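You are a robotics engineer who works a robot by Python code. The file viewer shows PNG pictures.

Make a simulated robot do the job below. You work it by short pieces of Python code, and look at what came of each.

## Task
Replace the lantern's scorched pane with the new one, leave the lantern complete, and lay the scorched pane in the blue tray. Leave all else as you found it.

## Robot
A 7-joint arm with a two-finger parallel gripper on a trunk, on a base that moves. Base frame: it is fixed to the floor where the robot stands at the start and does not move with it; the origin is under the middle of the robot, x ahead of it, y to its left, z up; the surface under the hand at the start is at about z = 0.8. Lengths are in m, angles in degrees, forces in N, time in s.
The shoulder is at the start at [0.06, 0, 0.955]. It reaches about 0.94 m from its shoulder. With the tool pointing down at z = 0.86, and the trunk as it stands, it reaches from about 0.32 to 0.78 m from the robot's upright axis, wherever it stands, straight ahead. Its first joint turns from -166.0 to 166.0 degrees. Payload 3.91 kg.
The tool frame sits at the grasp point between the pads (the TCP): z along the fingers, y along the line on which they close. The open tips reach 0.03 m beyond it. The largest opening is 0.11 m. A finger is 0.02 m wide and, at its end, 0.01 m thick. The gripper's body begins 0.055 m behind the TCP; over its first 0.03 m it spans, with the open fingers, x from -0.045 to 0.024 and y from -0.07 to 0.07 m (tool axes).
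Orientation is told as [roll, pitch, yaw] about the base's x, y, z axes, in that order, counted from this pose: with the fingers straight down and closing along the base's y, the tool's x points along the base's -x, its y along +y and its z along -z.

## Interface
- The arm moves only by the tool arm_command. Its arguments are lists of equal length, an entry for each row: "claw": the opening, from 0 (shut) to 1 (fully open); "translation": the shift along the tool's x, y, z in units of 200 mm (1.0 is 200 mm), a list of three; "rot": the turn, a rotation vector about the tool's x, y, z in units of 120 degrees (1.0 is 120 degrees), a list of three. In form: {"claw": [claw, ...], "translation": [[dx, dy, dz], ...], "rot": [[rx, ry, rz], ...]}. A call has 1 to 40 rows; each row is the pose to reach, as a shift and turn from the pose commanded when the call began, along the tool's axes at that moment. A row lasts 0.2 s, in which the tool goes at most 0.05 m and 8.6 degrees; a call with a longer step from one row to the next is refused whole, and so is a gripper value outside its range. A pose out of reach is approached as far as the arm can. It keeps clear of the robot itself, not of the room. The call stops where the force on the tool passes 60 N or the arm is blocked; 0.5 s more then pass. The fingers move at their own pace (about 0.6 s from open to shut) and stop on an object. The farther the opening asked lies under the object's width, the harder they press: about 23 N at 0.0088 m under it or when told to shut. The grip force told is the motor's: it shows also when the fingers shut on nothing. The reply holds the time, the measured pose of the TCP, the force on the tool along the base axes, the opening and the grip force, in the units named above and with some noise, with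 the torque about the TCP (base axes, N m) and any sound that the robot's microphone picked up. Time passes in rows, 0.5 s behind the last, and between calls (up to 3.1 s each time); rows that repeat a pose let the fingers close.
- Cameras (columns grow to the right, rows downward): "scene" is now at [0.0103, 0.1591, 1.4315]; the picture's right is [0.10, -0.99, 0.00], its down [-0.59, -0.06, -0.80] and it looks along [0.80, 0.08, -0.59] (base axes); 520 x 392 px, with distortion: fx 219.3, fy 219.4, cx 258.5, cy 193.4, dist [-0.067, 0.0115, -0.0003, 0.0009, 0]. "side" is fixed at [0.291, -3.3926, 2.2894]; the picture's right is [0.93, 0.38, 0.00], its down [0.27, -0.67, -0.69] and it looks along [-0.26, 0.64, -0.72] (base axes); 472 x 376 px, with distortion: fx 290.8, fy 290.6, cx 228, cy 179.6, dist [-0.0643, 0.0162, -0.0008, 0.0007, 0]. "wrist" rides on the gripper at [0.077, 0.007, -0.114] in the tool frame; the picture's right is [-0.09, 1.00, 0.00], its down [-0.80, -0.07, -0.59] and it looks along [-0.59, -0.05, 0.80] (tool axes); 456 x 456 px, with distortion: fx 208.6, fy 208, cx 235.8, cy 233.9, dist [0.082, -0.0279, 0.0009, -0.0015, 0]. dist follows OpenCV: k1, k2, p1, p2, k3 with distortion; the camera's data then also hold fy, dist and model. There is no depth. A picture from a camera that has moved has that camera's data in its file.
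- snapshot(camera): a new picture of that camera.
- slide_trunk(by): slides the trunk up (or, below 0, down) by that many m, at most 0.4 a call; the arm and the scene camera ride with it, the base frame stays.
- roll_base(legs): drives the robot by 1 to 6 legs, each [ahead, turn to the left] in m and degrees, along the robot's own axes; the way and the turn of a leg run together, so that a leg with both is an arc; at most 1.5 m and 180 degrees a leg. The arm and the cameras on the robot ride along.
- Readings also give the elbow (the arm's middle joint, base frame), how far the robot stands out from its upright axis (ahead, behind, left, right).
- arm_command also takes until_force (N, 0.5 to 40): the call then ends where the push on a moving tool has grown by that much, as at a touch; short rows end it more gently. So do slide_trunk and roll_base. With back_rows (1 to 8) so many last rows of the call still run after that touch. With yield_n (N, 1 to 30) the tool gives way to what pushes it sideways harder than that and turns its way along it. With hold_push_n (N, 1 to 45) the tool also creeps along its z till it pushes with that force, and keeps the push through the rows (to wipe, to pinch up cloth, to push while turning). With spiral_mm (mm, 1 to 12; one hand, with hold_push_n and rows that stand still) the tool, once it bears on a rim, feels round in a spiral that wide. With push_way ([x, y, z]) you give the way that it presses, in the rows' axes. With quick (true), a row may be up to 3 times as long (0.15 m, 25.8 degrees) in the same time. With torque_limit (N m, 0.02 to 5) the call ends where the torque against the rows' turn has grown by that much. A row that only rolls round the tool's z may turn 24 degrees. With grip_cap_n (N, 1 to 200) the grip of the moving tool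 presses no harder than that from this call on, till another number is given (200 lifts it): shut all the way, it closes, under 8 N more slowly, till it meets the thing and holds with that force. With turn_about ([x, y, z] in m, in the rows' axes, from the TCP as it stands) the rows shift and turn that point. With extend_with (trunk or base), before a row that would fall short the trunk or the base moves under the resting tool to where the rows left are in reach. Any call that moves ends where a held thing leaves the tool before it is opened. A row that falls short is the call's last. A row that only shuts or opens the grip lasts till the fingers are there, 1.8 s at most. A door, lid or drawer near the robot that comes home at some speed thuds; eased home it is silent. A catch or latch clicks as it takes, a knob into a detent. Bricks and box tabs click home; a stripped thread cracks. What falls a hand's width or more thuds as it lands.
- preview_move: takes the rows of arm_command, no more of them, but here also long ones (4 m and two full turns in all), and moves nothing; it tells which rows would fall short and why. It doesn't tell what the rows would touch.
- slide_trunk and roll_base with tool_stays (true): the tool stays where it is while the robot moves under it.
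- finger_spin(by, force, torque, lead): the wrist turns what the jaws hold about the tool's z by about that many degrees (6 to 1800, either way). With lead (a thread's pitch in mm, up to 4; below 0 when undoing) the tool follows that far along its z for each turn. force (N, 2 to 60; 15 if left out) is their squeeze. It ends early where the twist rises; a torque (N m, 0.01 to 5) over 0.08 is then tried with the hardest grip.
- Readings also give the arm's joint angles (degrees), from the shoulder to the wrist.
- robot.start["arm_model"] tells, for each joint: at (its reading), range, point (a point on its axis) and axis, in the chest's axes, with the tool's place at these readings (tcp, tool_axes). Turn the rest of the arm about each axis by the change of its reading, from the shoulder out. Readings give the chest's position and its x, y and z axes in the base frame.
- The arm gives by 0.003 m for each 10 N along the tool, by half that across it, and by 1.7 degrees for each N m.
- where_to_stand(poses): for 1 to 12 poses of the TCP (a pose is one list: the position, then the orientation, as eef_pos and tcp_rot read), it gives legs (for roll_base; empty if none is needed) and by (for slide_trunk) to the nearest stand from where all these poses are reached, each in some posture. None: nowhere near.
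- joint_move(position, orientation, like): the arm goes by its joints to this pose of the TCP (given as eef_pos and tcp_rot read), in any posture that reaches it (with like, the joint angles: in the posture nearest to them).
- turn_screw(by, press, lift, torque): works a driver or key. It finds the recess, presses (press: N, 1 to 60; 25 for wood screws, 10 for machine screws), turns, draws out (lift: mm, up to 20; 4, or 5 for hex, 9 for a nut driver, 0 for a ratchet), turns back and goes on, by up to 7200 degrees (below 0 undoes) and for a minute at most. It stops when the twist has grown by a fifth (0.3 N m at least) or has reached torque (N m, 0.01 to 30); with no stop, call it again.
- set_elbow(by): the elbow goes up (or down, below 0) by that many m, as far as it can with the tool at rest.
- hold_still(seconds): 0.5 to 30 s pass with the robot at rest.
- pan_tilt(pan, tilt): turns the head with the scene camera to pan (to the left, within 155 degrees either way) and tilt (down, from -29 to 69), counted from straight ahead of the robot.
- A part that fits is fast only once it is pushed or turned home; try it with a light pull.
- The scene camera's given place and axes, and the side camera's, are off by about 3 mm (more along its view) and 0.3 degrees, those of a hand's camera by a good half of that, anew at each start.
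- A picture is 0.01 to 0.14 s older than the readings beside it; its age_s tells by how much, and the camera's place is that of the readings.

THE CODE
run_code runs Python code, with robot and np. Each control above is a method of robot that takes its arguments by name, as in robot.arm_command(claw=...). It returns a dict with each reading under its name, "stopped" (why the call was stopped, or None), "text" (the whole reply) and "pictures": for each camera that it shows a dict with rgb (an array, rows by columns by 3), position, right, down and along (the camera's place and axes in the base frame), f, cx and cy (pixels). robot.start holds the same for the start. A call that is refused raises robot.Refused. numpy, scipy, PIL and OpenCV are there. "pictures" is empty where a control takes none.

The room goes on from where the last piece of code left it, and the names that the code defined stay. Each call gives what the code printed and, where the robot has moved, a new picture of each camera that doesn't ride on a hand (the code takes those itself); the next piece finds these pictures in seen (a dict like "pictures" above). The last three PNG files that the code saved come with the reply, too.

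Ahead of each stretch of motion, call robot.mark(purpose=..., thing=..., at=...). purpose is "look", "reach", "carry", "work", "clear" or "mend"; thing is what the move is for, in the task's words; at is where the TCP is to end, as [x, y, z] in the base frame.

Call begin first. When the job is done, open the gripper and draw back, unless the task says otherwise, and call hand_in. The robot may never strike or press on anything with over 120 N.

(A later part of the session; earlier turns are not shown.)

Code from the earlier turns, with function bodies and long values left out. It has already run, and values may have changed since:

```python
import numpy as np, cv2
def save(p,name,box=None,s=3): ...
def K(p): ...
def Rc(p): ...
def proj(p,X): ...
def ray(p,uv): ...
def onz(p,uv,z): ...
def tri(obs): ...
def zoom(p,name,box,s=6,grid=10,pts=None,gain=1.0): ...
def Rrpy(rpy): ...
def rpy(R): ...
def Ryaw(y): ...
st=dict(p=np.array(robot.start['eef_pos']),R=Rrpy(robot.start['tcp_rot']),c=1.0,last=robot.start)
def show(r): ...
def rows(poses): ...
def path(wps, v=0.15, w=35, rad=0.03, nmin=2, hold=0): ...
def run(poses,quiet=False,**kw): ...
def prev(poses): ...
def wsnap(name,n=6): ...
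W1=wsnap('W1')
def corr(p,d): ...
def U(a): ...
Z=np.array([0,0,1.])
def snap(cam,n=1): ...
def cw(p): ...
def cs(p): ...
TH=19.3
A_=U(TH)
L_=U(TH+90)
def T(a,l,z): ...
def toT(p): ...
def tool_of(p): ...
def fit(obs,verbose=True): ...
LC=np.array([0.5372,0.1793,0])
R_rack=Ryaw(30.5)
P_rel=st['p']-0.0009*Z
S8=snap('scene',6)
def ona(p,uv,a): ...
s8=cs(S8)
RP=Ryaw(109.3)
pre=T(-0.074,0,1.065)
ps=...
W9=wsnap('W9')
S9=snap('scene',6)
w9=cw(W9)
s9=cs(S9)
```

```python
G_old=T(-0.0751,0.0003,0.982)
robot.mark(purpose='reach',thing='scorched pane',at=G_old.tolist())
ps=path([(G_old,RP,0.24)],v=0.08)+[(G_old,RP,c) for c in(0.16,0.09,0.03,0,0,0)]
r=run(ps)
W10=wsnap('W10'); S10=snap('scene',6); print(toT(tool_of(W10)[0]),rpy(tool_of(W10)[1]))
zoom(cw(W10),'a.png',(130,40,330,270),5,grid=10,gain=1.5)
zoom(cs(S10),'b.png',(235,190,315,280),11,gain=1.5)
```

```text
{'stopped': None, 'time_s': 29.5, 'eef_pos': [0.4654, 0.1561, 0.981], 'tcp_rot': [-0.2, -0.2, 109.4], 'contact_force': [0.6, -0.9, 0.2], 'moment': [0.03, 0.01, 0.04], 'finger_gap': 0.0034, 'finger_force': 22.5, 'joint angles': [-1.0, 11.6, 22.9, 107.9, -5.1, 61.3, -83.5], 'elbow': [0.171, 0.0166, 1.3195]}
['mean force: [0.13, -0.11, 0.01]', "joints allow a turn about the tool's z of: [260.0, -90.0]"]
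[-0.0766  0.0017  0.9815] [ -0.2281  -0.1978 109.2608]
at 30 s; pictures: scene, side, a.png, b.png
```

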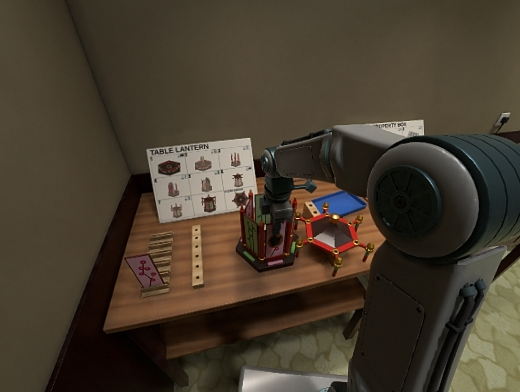

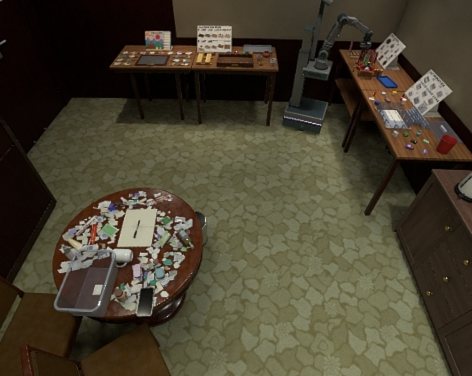

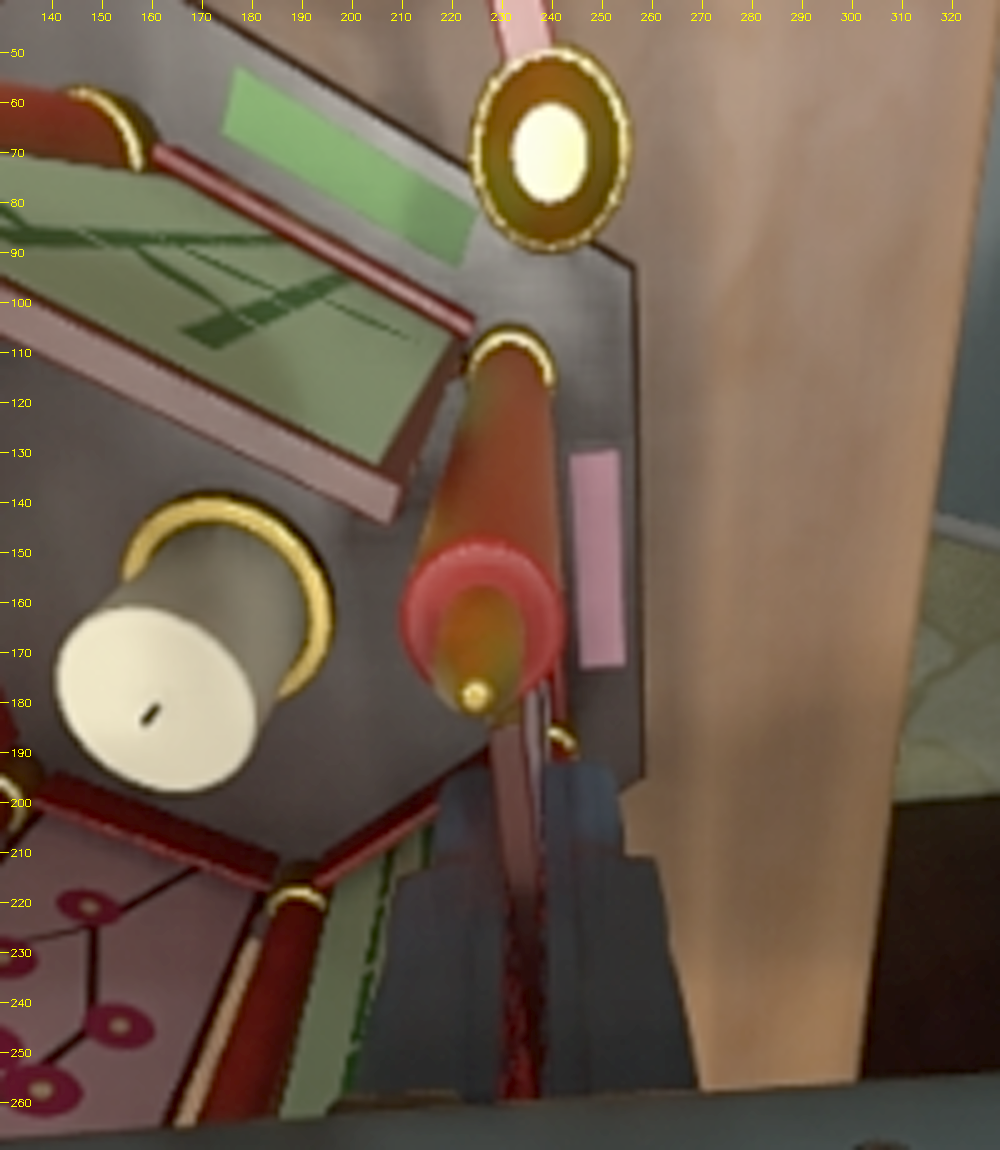

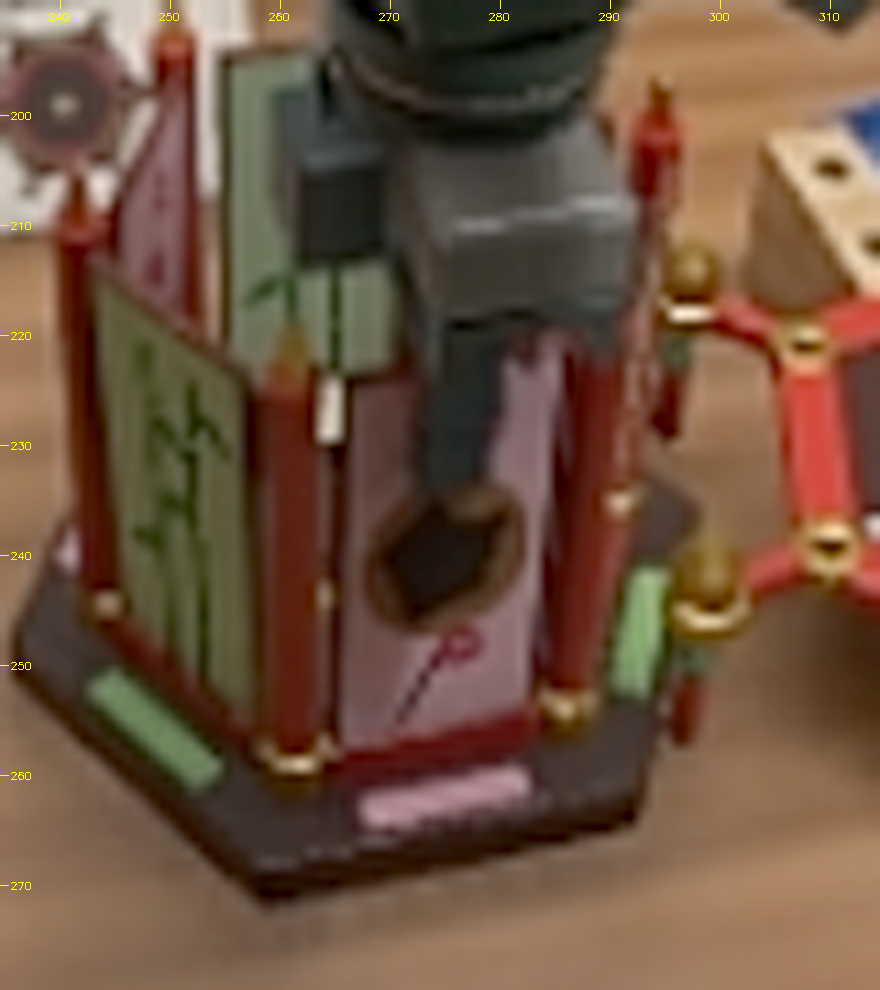

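```python
robot.mark(purpose='carry',thing='scorched pane',at=(G_old+0.028*Z).tolist())
r=run(path([(G_old+0.028*Z,RP,0)],v=0.025,hold=1),until_force=10)
W11=wsnap('W11'); S11=snap('scene',8); print(toT(tool_of(W11)[0]),rpy(tool_of(W11)[1]))
zoom(cw(W11),'a.png',(190,80,280,230),8,grid=10,gain=1.7)
zoom(cs(S11),'b.png',(250,205,300,275),14,grid=5,gain=1.6)
zoom(cs(S11),'c.png',(115,240,180,305),14,grid=5,gain=1.5)
```

```text
{'stopped': None, 'time_s': 31.7, 'eef_pos': [0.466, 0.1545, 1.0093], 'tcp_rot': [-0.2, -0.2, 109.4], 'contact_force': [-0.1, 0.0, -0.5], 'moment': [-0.02, 0.0, 0.01], 'finger_gap': 0.0034, 'finger_force': 22.4, 'joint angles': [-0.5, 10.0, 22.9, 105.1, -4.2, 65.6, -84.5], 'elbow': [0.159, 0.0181, 1.323]}
["joints allow a turn about the tool's z of: [260.0, -90.0]"]
[-0.0766 -0.0015  1.0104] [ -0.0835  -0.0845 109.2113]
at 32 s; pictures: scene, side, a.png, b.png, c.png
```

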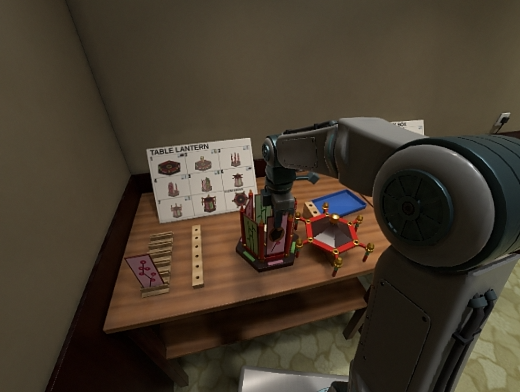

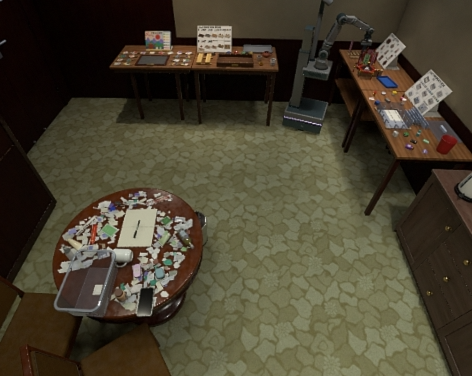

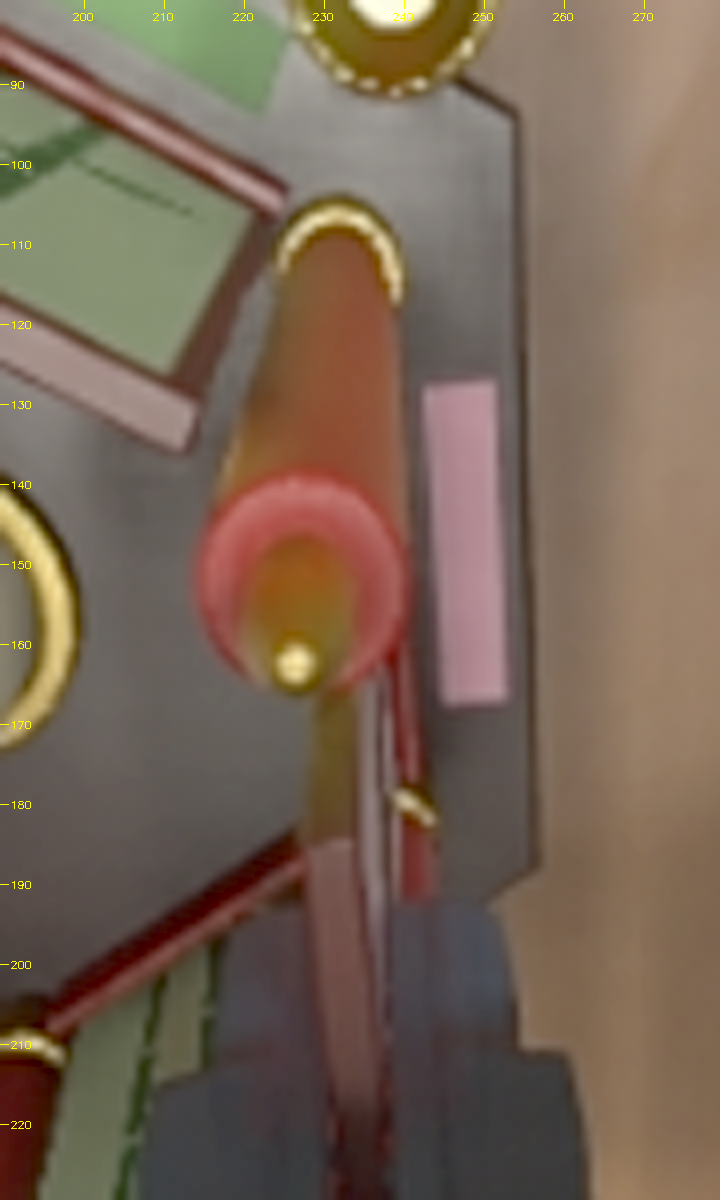

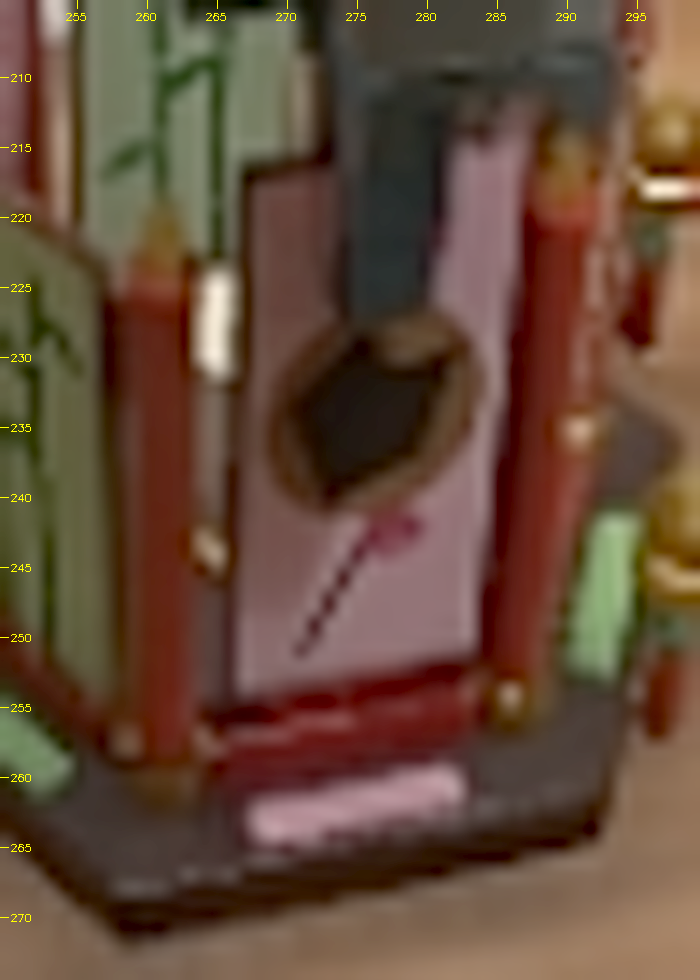

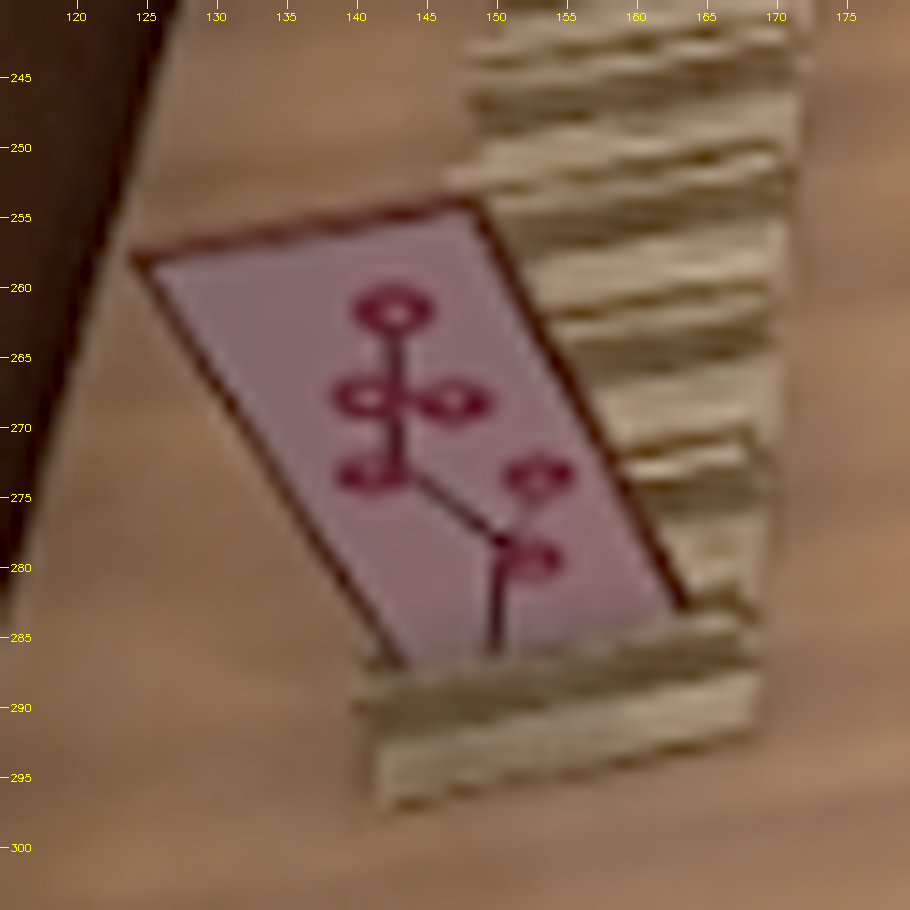

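```python
w1=cw(W1); s9=cs(S9)
for a,b in[((366,204),(25,185.5)),((346,188.6),(67,230)),((310.5,200),(150.5,209))]:
    x,e=tri([(s9,a),(w1,b)]); print(toT(x),e)
TC=np.array([onz(w1,uv,0.819) for uv in[(25,185.5),(121,157),(150.5,209),(67,230)]]); tc=TC.mean(0); ax=(TC[1]-TC[0]+TC[2]-TC[3])/2
print(toT(tc),np.linalg.norm(ax),np.degrees(np.arctan2(ax[1],ax[0])),np.linalg.norm(TC[2]-TC[1]))
print('floor corners',[toT(onz(w1,uv,0.803)) for uv in[(34.5,184),(73,224.3)]])
ax/=np.linalg.norm(ax); bx=np.cross(ax,Z)
E0=tc-0.094*ax+0.002*bx; E0[2]=0.803; print('E0',toT(E0))
YT=28.
def bp(B,yaw,tilt,c=0):
    R=Rrpy([-tilt,0,yaw]); return (np.array(B)-0.16*R[:,2],R,c)
wp=[bp(T(-0.0751,0.0003,1.045),109.3,0),bp(T(-0.01,-0.19,1.03),70,10),bp(T(0.11,-0.39,0.91),36,26),bp(E0+0.022*Z,YT,30)]
ps=path(wp,v=0.13,w=35,rad=0.025); prev(ps)
for p,R,c in ps: print(toT(p),toT(p+0.16*R[:,2]),np.round(rpy(R)))
```

```text
[ 0.0992 -0.4798  0.8218] [array([ 0.2, -0.2]), array([ 0.7, -0.2])]
[ 0.2211 -0.4533  0.8257] [array([ 0.3, -0.3]), array([ 0.8, -0.3])]
[ 0.1713 -0.2331  0.8322] [array([-2.1,  0.5]), array([-4.2,  0.1])]
[ 0.1393 -0.3566  0.819 ] 0.23916529226422303 120.94190856907606 0.12893852939036363
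floor corners [array([ 0.1044, -0.4782,  0.803 ]), array([ 0.2197, -0.4537,  0.803 ])]
E0 [ 0.1603 -0.4482  0.803 ]
31 every row is in reach
[-0.0751  0.0003  1.0143] [-0.0751  0.0003  0.8543] [  0.   0. 109.]
[-0.0751  0.0003  1.0272] [-0.0751  0.0003  0.8672] [  0.   0. 109.]
[-0.0751  0.0003  1.0488] [-0.0751  0.0003  0.8888] [  0.   0. 109.]
[-0.0751  0.0003  1.0747] [-0.0751  0.0003  0.9147] [  0.   0. 109.]
[-0.0751  0.0003  1.1007] [-0.0751  0.0003  0.9407] [  0.   0. 109.]
[-0.0751  0.0003  1.1266] [-0.0751  0.0003  0.9666] [  0.   0. 109.]
[-0.0751  0.0003  1.1526] [-0.0751  0.0003  0.9926] [  0.   0. 109.]
[-0.0751  0.0003  1.1785] [-0.0751  0.0003  1.0185] [  0.   0. 109.]
[-0.0736 -0.0058  1.1975] [-0.0726 -0.0061  1.0375] [ -0.   0. 108.]
[-0.0689 -0.0242  1.2025] [-0.0652 -0.0257  1.0426] [ -1.   0. 104.]
[-0.0626 -0.0492  1.2   ] [-0.0552 -0.0527  1.0402] [-3.  1. 98.]
[-0.0563 -0.0742  1.1975] [-0.0455 -0.08    1.0379] [-4.  1. 92.]
[-0.05   -0.0993  1.195 ] [-0.036  -0.1076  1.0358] [-6.  1. 87.]
[-0.0436 -0.1243  1.1924] [-0.0268 -0.1356  1.0337] [-7.  1. 81.]
[-0.0373 -0.1493  1.1899] [-0.0179 -0.1638  1.0317] [-9.  0. 75.]
[-0.0289 -0.1719  1.1838] [-0.0074 -0.1903  1.0263] [-10.   0.  70.]
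[-0.0171 -0.1903  1.1717] [ 0.0059 -0.2138  1.0151] [-12.   0.  66.]
[-0.0037 -0.2069  1.1569] [ 0.0203 -0.236   1.0014] [-14.   1.  62.]
[ 0.0097 -0.2235  1.1421] [ 0.0343 -0.2582  0.9879] [-15.   1.  58.]
[ 0.0231 -0.2401  1.1274] [ 0.0479 -0.2804  0.9746] [-17.   1.  55.]
[ 0.0365 -0.2567  1.1126] [ 0.0611 -0.3026  0.9614] [-19.   1.  51.]
[ 0.0499 -0.2733  1.0979] [ 0.074  -0.3247  0.9483] [-21.   1.  47.]
[ 0.0633 -0.2899  1.0831] [ 0.0864 -0.3467  0.9353] [-23.   1.  43.]
[ 0.0767 -0.3065  1.0683] [ 0.0985 -0.3686  0.9225] [-24.   0.  40.]
[ 0.0899 -0.3214  1.0522] [ 0.1101 -0.3881  0.9082] [-26.   0.  36.]
[ 0.103  -0.3332  1.0335] [ 0.1215 -0.4032  0.8908] [-27.   0.  34.]
[ 0.1159 -0.3435  1.0135] [ 0.1327 -0.4162  0.8719] [-28.   0.  32.]
[ 0.1288 -0.3538  0.9935] [ 0.1438 -0.4291  0.8531] [-29.   0.  31.]
[ 0.1396 -0.3623  0.9769] [ 0.153  -0.4397  0.8375] [-29.   0.  29.]
[ 0.146  -0.3674  0.9669] [ 0.1584 -0.4461  0.8281] [-30.   0.  28.]
[ 0.1482 -0.3691  0.9636] [ 0.1603 -0.4482  0.825 ] [-30.  -0.  28.]
at 32 s; pictures: scene, side
```

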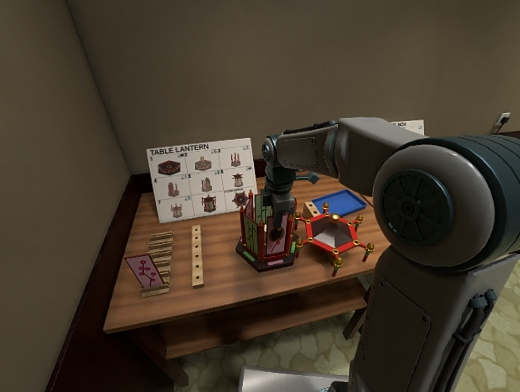

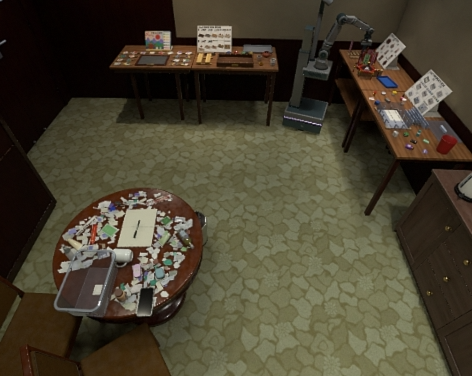

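```python
robot.mark(purpose='carry',thing='scorched pane',at=wp[-1][0].tolist())
r=run(ps)
W12=wsnap('W12'); S12=snap('scene',6); tp,tR=tool_of(W12); print(toT(tp),rpy(tR),toT(tp+0.16*tR[:,2]))
zoom(cw(W12),'a.png',(0,0,456,280),3,grid=20,gain=1.3,pts=[E0]+[tp+tR@np.array([x,0,0.16]) for x in(-.0315,.0315)])
zoom(cs(S12),'b.png',(270,140,400,280),7,gain=1.4)
zoom(snap('side',4),'c.png',(345,25,415,100),12,gain=1.4)
```

```text
{'stopped': None, 'time_s': 38.4, 'eef_pos': [0.7987, -0.1206, 0.9632], 'tcp_rot': [-30.0, 0.1, 28.1], 'contact_force': [0.6, 0.1, -0.1], 'moment': [0.03, 0.01, 0.05], 'finger_gap': 0.0034, 'finger_force': 23.3, 'joint angles': [1.3, 57.2, -3.9, 37.1, -23.5, 71.1, -26.1], 'elbow': [0.4, -0.014, 1.1297]}
["joints allow a turn about the tool's z of: [210.0, -150.0]"]
[ 0.1464 -0.3682  0.965 ] [-29.9529   0.0432  28.0012] [ 0.1584 -0.4471  0.8263]
at 38 s; pictures: scene, side, a.png, b.png, c.png
```

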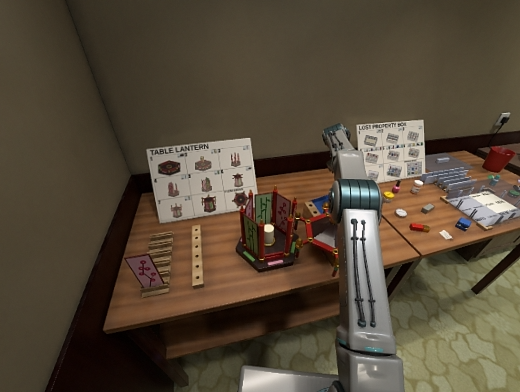

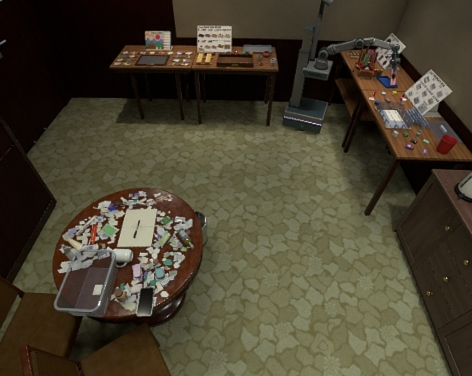

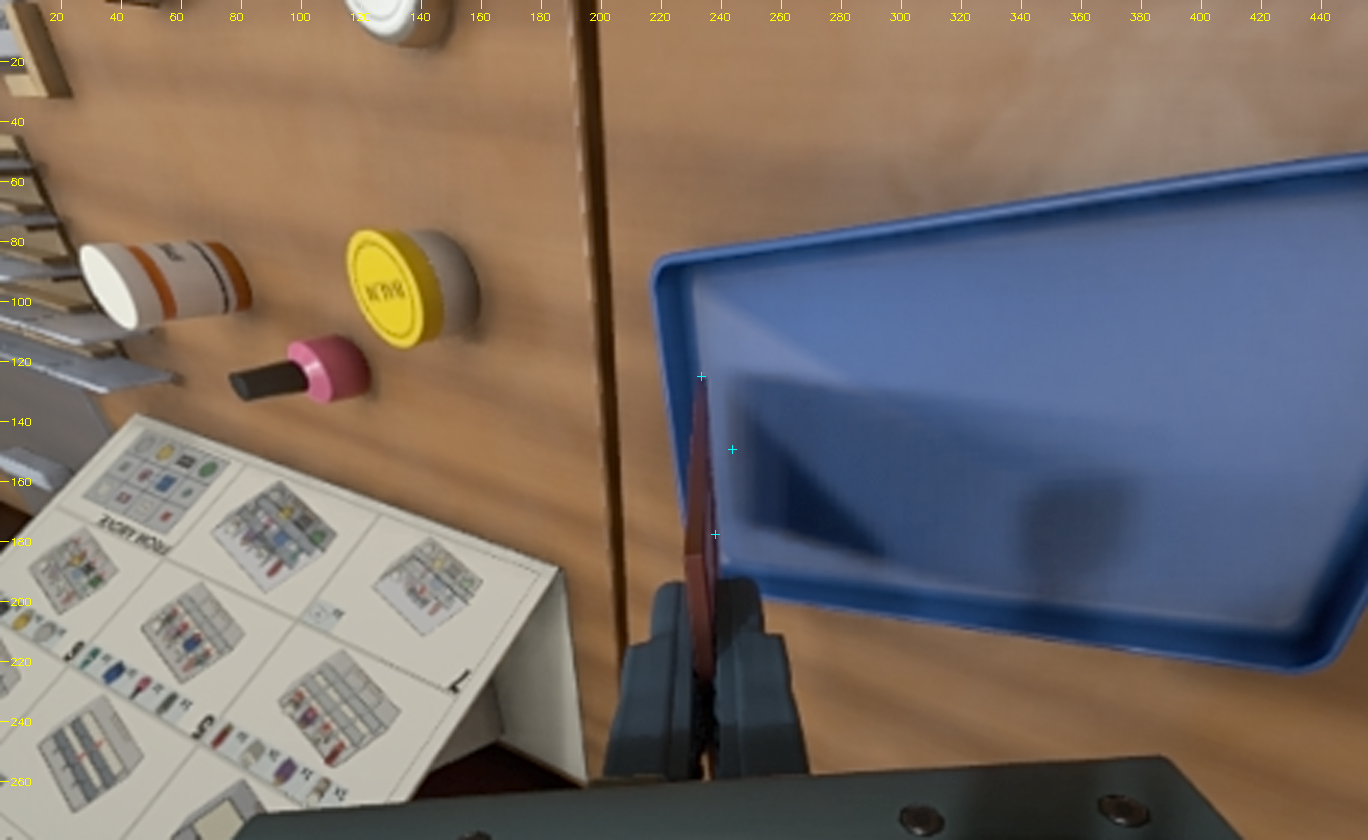

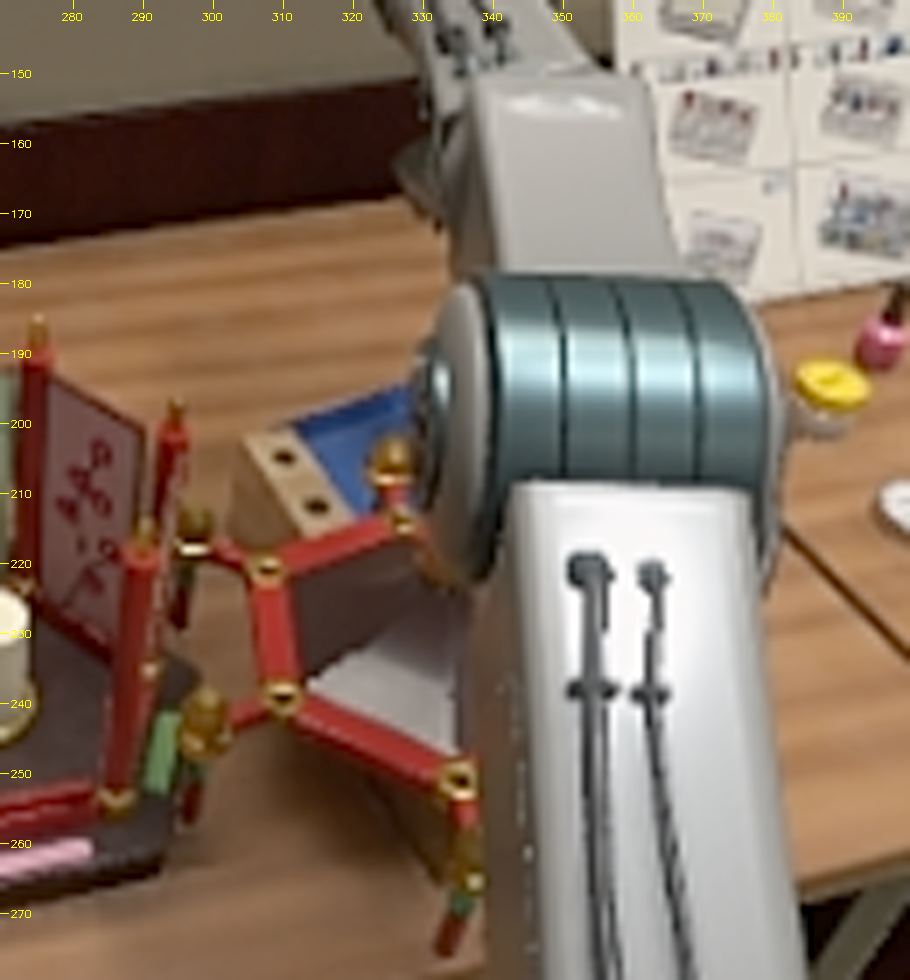

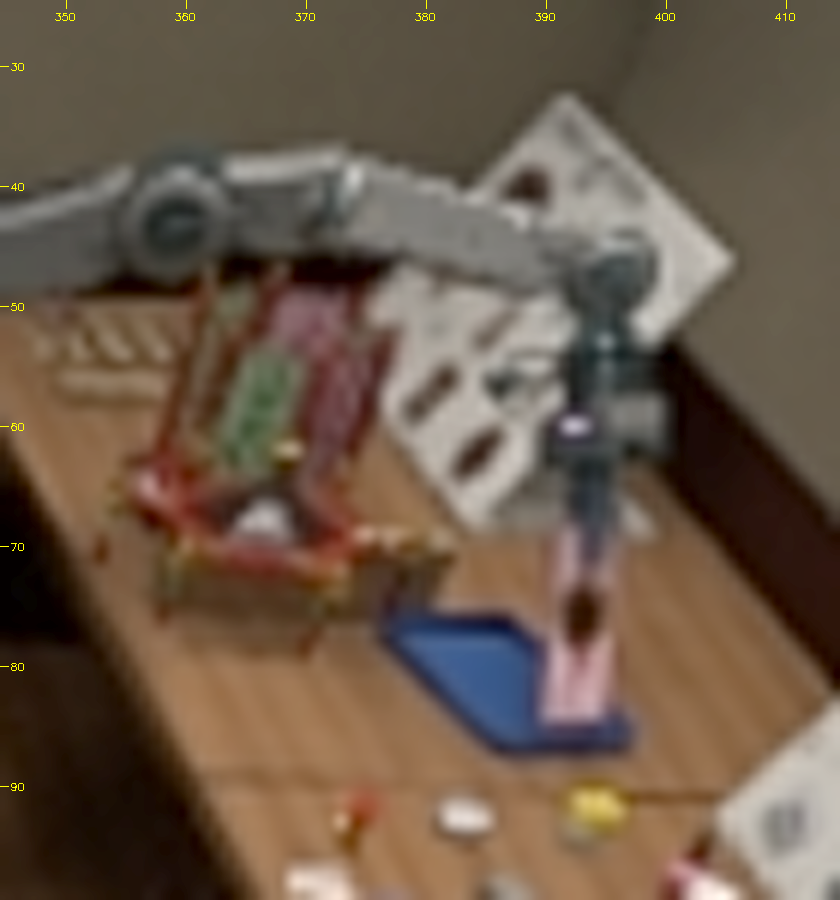

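```python
p0=st['p'].copy(); Rt=st['R'].copy()
ps=[(p0-Z*0.0025*k,Rt,0) for k in range(1,13)]
r=run(ps,until_force=1.5)
W13=wsnap('W13'); tp,tR=tool_of(W13); print(toT(tp),rpy(tR),toT(tp+0.16*tR[:,2]))
zoom(cw(W13),'a.png',(150,20,456,280),4,grid=20,gain=1.3,pts=[E0]+[tp+tR@np.array([x,0,0.16]) for x in(-.0315,.0315)])
zoom(cs(S12),'b.png',(250,225,300,275),16,grid=5,gain=1.6)
```

```text
{'stopped': "stopped in row 10: the force on the tool changed by as much as was asked; the commanded pose now lies on the row's line, as far along as the tool got", 'time_s': 41.0, 'eef_pos': [0.7997, -0.1217, 0.9412], 'tcp_rot': [-30.0, 0.1, 28.1], 'contact_force': [1.0, 0.1, 0.1], 'moment': [0.01, 0.02, -0.01], 'finger_gap': 0.0034, 'finger_force': 22.8, 'joint angles': [1.1, 57.5, -4.2, 40.1, -23.7, 68.1, -24.6], 'elbow': [0.4027, -0.0083, 1.1255]}
["joints allow a turn about the tool's z of: [210.0, -150.0]", "stopped in row 10: the force on the tool changed by as much as was asked; the commanded pose now lies on the row's line, as far along as the tool got"]
[ 0.1475 -0.369   0.9417] [-29.8941   0.1119  27.8696] [ 0.1591 -0.4479  0.803 ]
at 41 s; pictures: scene, side, a.png, b.png
```

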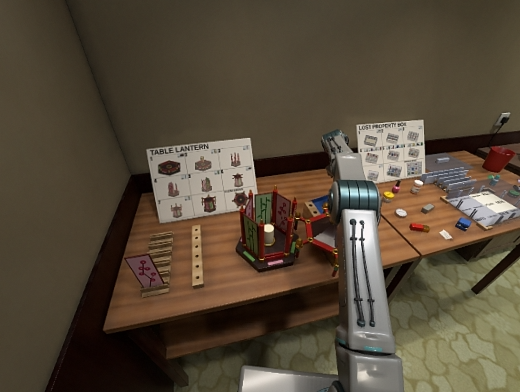

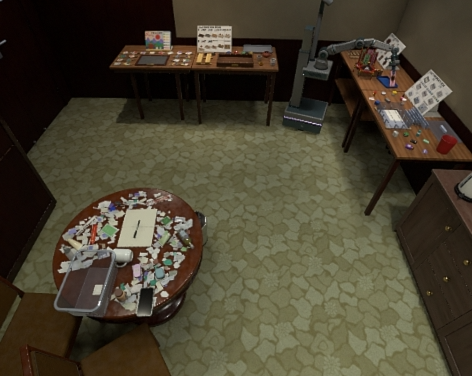

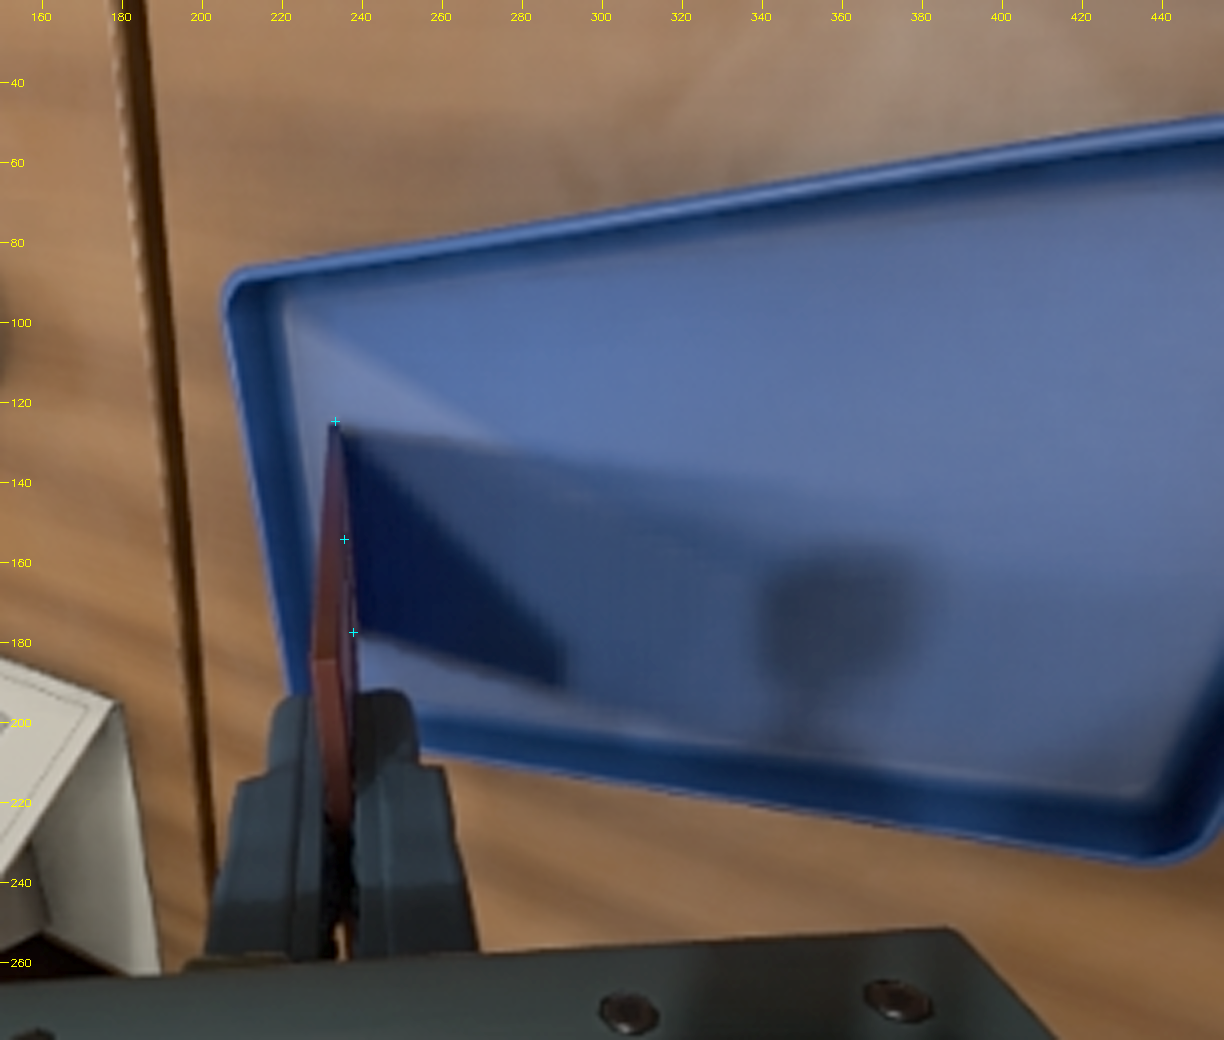

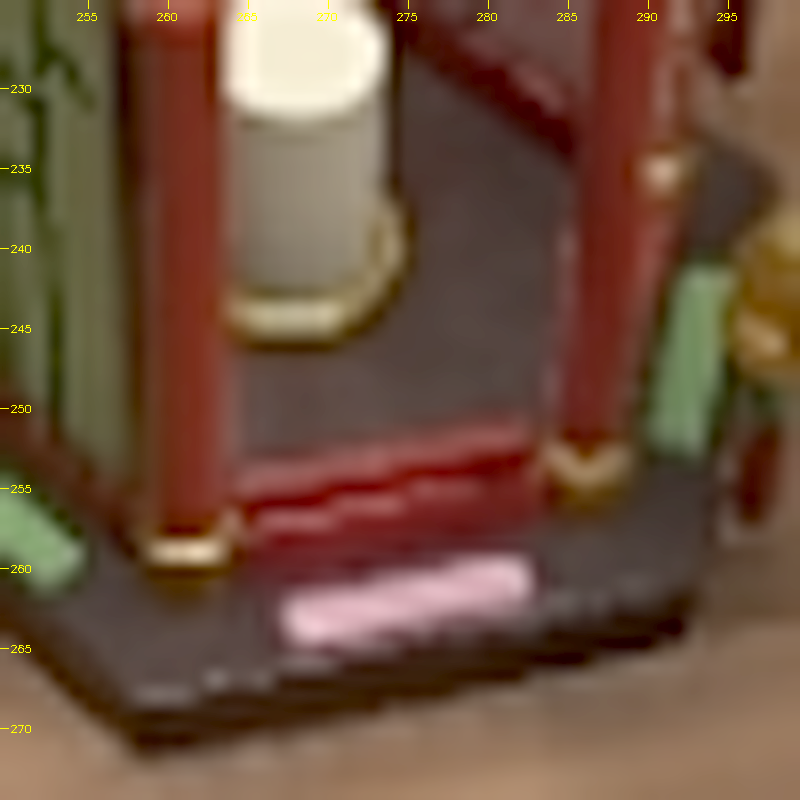

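```python
st['p']=np.r_[p0[:2],0.9408]; st['R']=Rt
print('tassel',toT(onz(cs(S12),(325.7,203),0.903)))
B0=st['p']+0.16*Rt[:,2]; sd=U(YT+90)
ps=[]; N=20
for k in range(1,N+1):
    u=k/N; e=u*u*(3-2*u)
    phi=60-47*e; h=min(0.055,0.0017+0.055*np.clip((60-phi)/24,0,1)); ze=-0.007+0.019*min(1,(60-phi)/47)**0.7
    edge=B0+0.167*(np.cos(np.radians(phi))*sd+np.sin(np.radians(phi))*Z)
    ps.append((edge-Rt@np.array([0,h-0.0017,ze]),Rt,max(2*h/0.11,0.05)))
for p,R,c in ps[::3]+ps[-1:]: print(toT(p),round(c,2),toT(p+R@np.array([0,c*.055,.03])),toT(p+R@np.array([.024,.07,-.055])))
prev(ps)
robot.mark(purpose='carry',thing='scorched pane',at=ps[-1][0].tolist())
r=run(ps)
W14=wsnap('W14')
zoom(cw(W14),'a.png',(0,0,456,300),3,grid=20,gain=1.3)
zoom(snap('side',4),'c.png',(345,25,415,100),12,gain=1.4)
```

```text
tassel [ 0.0613 -0.2455  0.903 ]
[ 0.1481 -0.3687  0.9412] 0.05 [ 0.15   -0.3811  0.9139] [ 0.111  -0.2852  0.9538]
[ 0.1475 -0.3649  0.9421] 0.23 [ 0.1481 -0.3687  0.9097] [ 0.1105 -0.2815  0.9548]
[ 0.1469 -0.3607  0.9398] 0.58 [ 0.1449 -0.3481  0.8978] [ 0.1098 -0.2772  0.9524]
[ 0.1466 -0.3588  0.9323] 1.0 [ 0.1416 -0.3266  0.8788] [ 0.1095 -0.2754  0.9449]
[ 0.144  -0.3418  0.9097] 1.0 [ 0.139  -0.3095  0.8562] [ 0.1069 -0.2583  0.9223]
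[ 0.1424 -0.3315  0.8894] 1.0 [ 0.1375 -0.2993  0.8359] [ 0.1053 -0.248   0.902 ]
[ 0.1418 -0.3273  0.8777] 1.0 [ 0.1368 -0.2951  0.8242] [ 0.1047 -0.2439  0.8904]
[ 0.1417 -0.3271  0.8768] 1.0 [ 0.1368 -0.2948  0.8234] [ 0.1047 -0.2436  0.8895]
20 every row is in reach
{'stopped': None, 'time_s': 45.4, 'eef_pos': [0.7803, -0.0822, 0.8793], 'tcp_rot': [-30.0, 0.1, 28.0], 'contact_force': [0.2, -0.2, -0.8], 'moment': [-0.01, -0.01, 0.01], 'finger_gap': 0.11, 'finger_force': 0.1, 'joint angles': [-3.6, 54.7, -6.2, 56.1, -25.6, 57.7, -15.6], 'elbow': [0.3905, 0.0156, 1.1446]}
["joints allow a turn about the tool's z of: [210.0, -170.0]"]
at 45 s; pictures: scene, side, a.png, c.png
```

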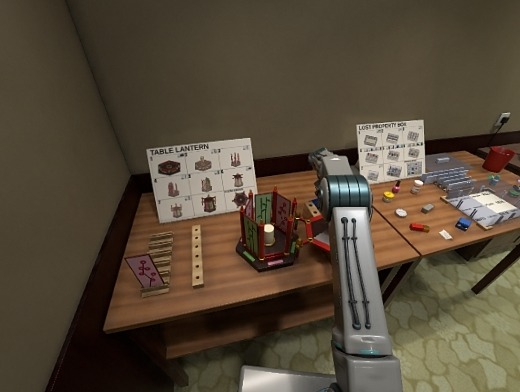

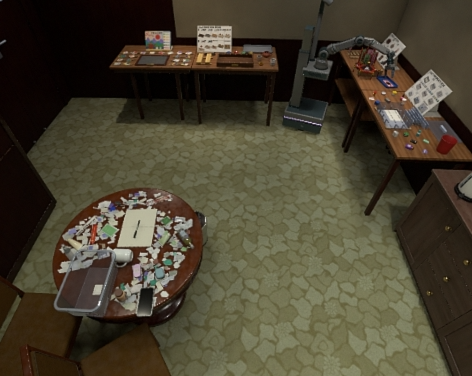

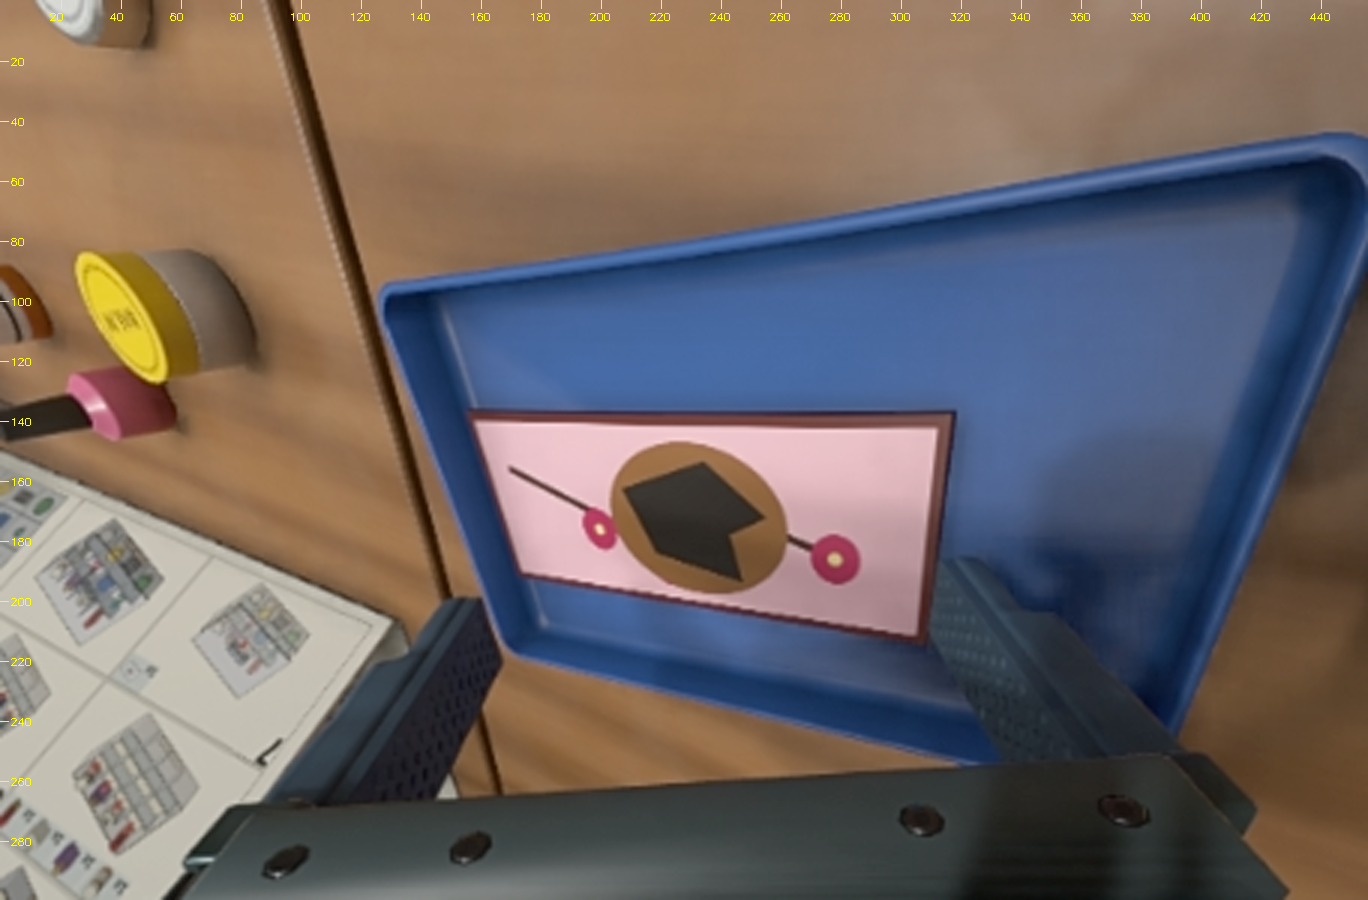

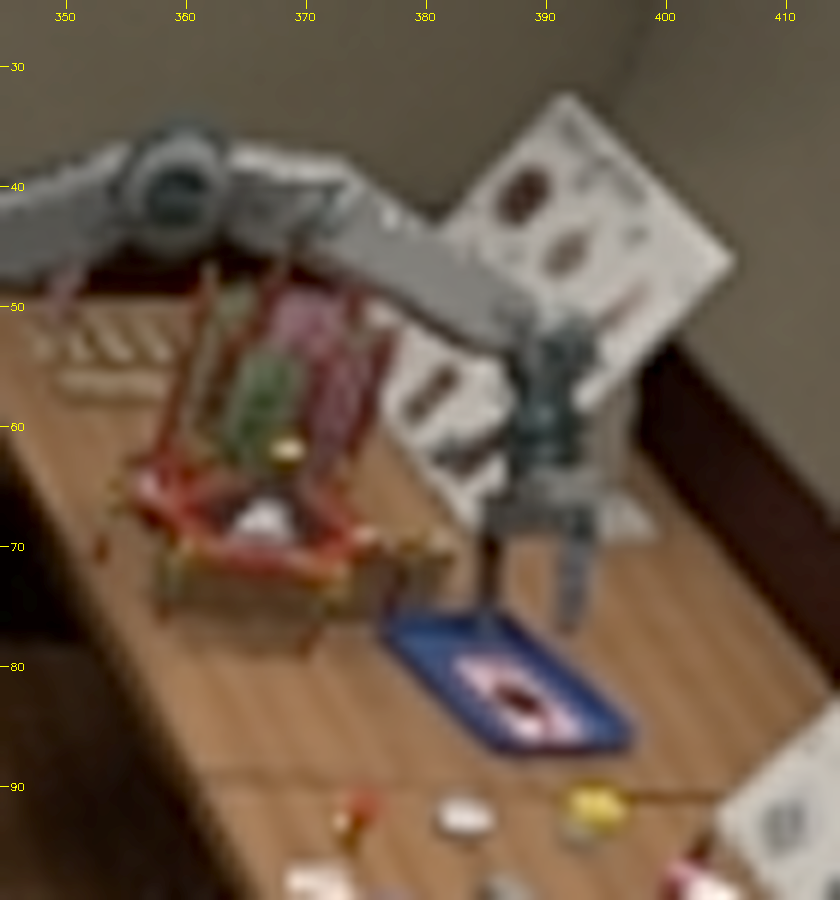

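```python
w=cw(W14); c4=np.array([toT(onz(w,uv,0.8065)) for uv in[(156.3,135.8),(318.5,136.2),(308.5,214.5),(173,191)]]); print(c4,np.linalg.norm(c4-np.roll(c4,1,0),axis=1))
s=cs(S12)
for z in(0.965,0.973,0.98): print([toT(onz(s,uv,z)) for uv in[(123.8,257.7),(148.9,253.7)]])
print([toT(onz(s,uv,0.83)) for uv in[(142,287),(164,283)]])
print('rack',[toT(onz(cw(W1),uv,0.825)) for uv in[(443,35),(432,68),(421,96),(410,123),(402,146),(394,168),(453,143),(442,165)]])
print('table left edge',toT(onz(s,(104,332),0.8)),toT(onz(s,(142,194),0.8)))
print('sheet',toT(onz(s,(159.3,222.7),0.8)))
```

```text
[[ 0.1312 -0.4673  0.8065]
 [ 0.102  -0.3031  0.8065]
 [ 0.1655 -0.2925  0.8065]
 [ 0.1938 -0.4578  0.8065]] [0.0634 0.1668 0.0644 0.1678]
[array([-0.0864,  0.4162,  0.965 ]), array([-0.0873,  0.3521,  0.965 ])]
[array([-0.0936,  0.4117,  0.973 ]), array([-0.0945,  0.3487,  0.973 ])]
[array([-0.0999,  0.4078,  0.98  ]), array([-0.1007,  0.3457,  0.98  ])]
[array([-0.0916,  0.4128,  0.83  ]), array([-0.0919,  0.3485,  0.83  ])]
rack [array([-0.0888,  0.3249,  0.825 ]), array([-0.0477,  0.326 ,  0.825 ]), array([-0.0089,  0.3251,  0.825 ]), array([0.0332, 0.3241, 0.825 ]), array([0.0742, 0.3259, 0.825 ]), array([0.1187, 0.3272, 0.825 ]), array([0.0776, 0.4209, 0.825 ]), array([0.1211, 0.4215, 0.825 ])]
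table left edge [-0.1892  0.5079  0.8   ] [0.4491 0.5116 0.8   ]
sheet [0.2185 0.403  0.8   ]
at 45 s; pictures: none, as the robot has not moved
```

```python
print('outer rail',[toT(onz(cw(W11),uv,0.835)) for uv in[(240.2,163),(241.3,176)]])
preN=T(-0.092,0.380,1.045)
p0=st['p'].copy()
wp=[(p0+0.07*Z,Rt,0.9),(T(0.10,-0.27,1.075),Rrpy([-18,0,36]),0.7),(T(-0.03,0.0,1.12),Ryaw(68),0.4),(T(-0.09,0.33,1.095),Ryaw(106),0.3),(preN,RP,0.3)]
ps=path(wp,v=0.17,w=35,rad=0.04); prev(ps)
robot.mark(purpose='clear',thing='scorched pane',at=wp[0][0].tolist())
robot.mark(purpose='reach',thing='new pane',at=T(-0.092,0.380,0.966).tolist())
r=run(ps)
W15=wsnap('W15'); S15=snap('scene',6); tp,tR=tool_of(W15); print(toT(tp),rpy(tR))
zoom(cw(W15),'a.png',(130,60,330,260),5,grid=10,gain=1.4,pts=[T(-0.093,0.380+l,0.973) for l in(-.0315,.0315)])
zoom(cs(S15),'b.png',(90,180,400,320),4,grid=20,gain=1.4)
```

```text
outer rail [array([-0.0807,  0.016 ,  0.835 ]), array([-0.0809,  0.0343,  0.835 ])]
31 every row is in reach
{'stopped': None, 'time_s': 52.0, 'eef_pos': [0.3264, 0.509, 1.0477], 'tcp_rot': [-0.1, -0.1, 109.4], 'contact_force': [0.5, -0.3, 0.5], 'moment': [-0.01, -0.01, 0.01], 'finger_gap': 0.0336, 'finger_force': 0.0, 'joint angles': [-43.7, 32.4, 31.7, 68.7, -16.5, 83.1, -36.2], 'elbow': [0.2141, 0.1732, 1.2617]}
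["joints allow a turn about the tool's z of: [230.0, -150.0]"]
[-0.0934  0.3799  1.0497] [  0.0634  -0.147  109.3646]
at 52 s; pictures: scene, side, a.png, b.png
```

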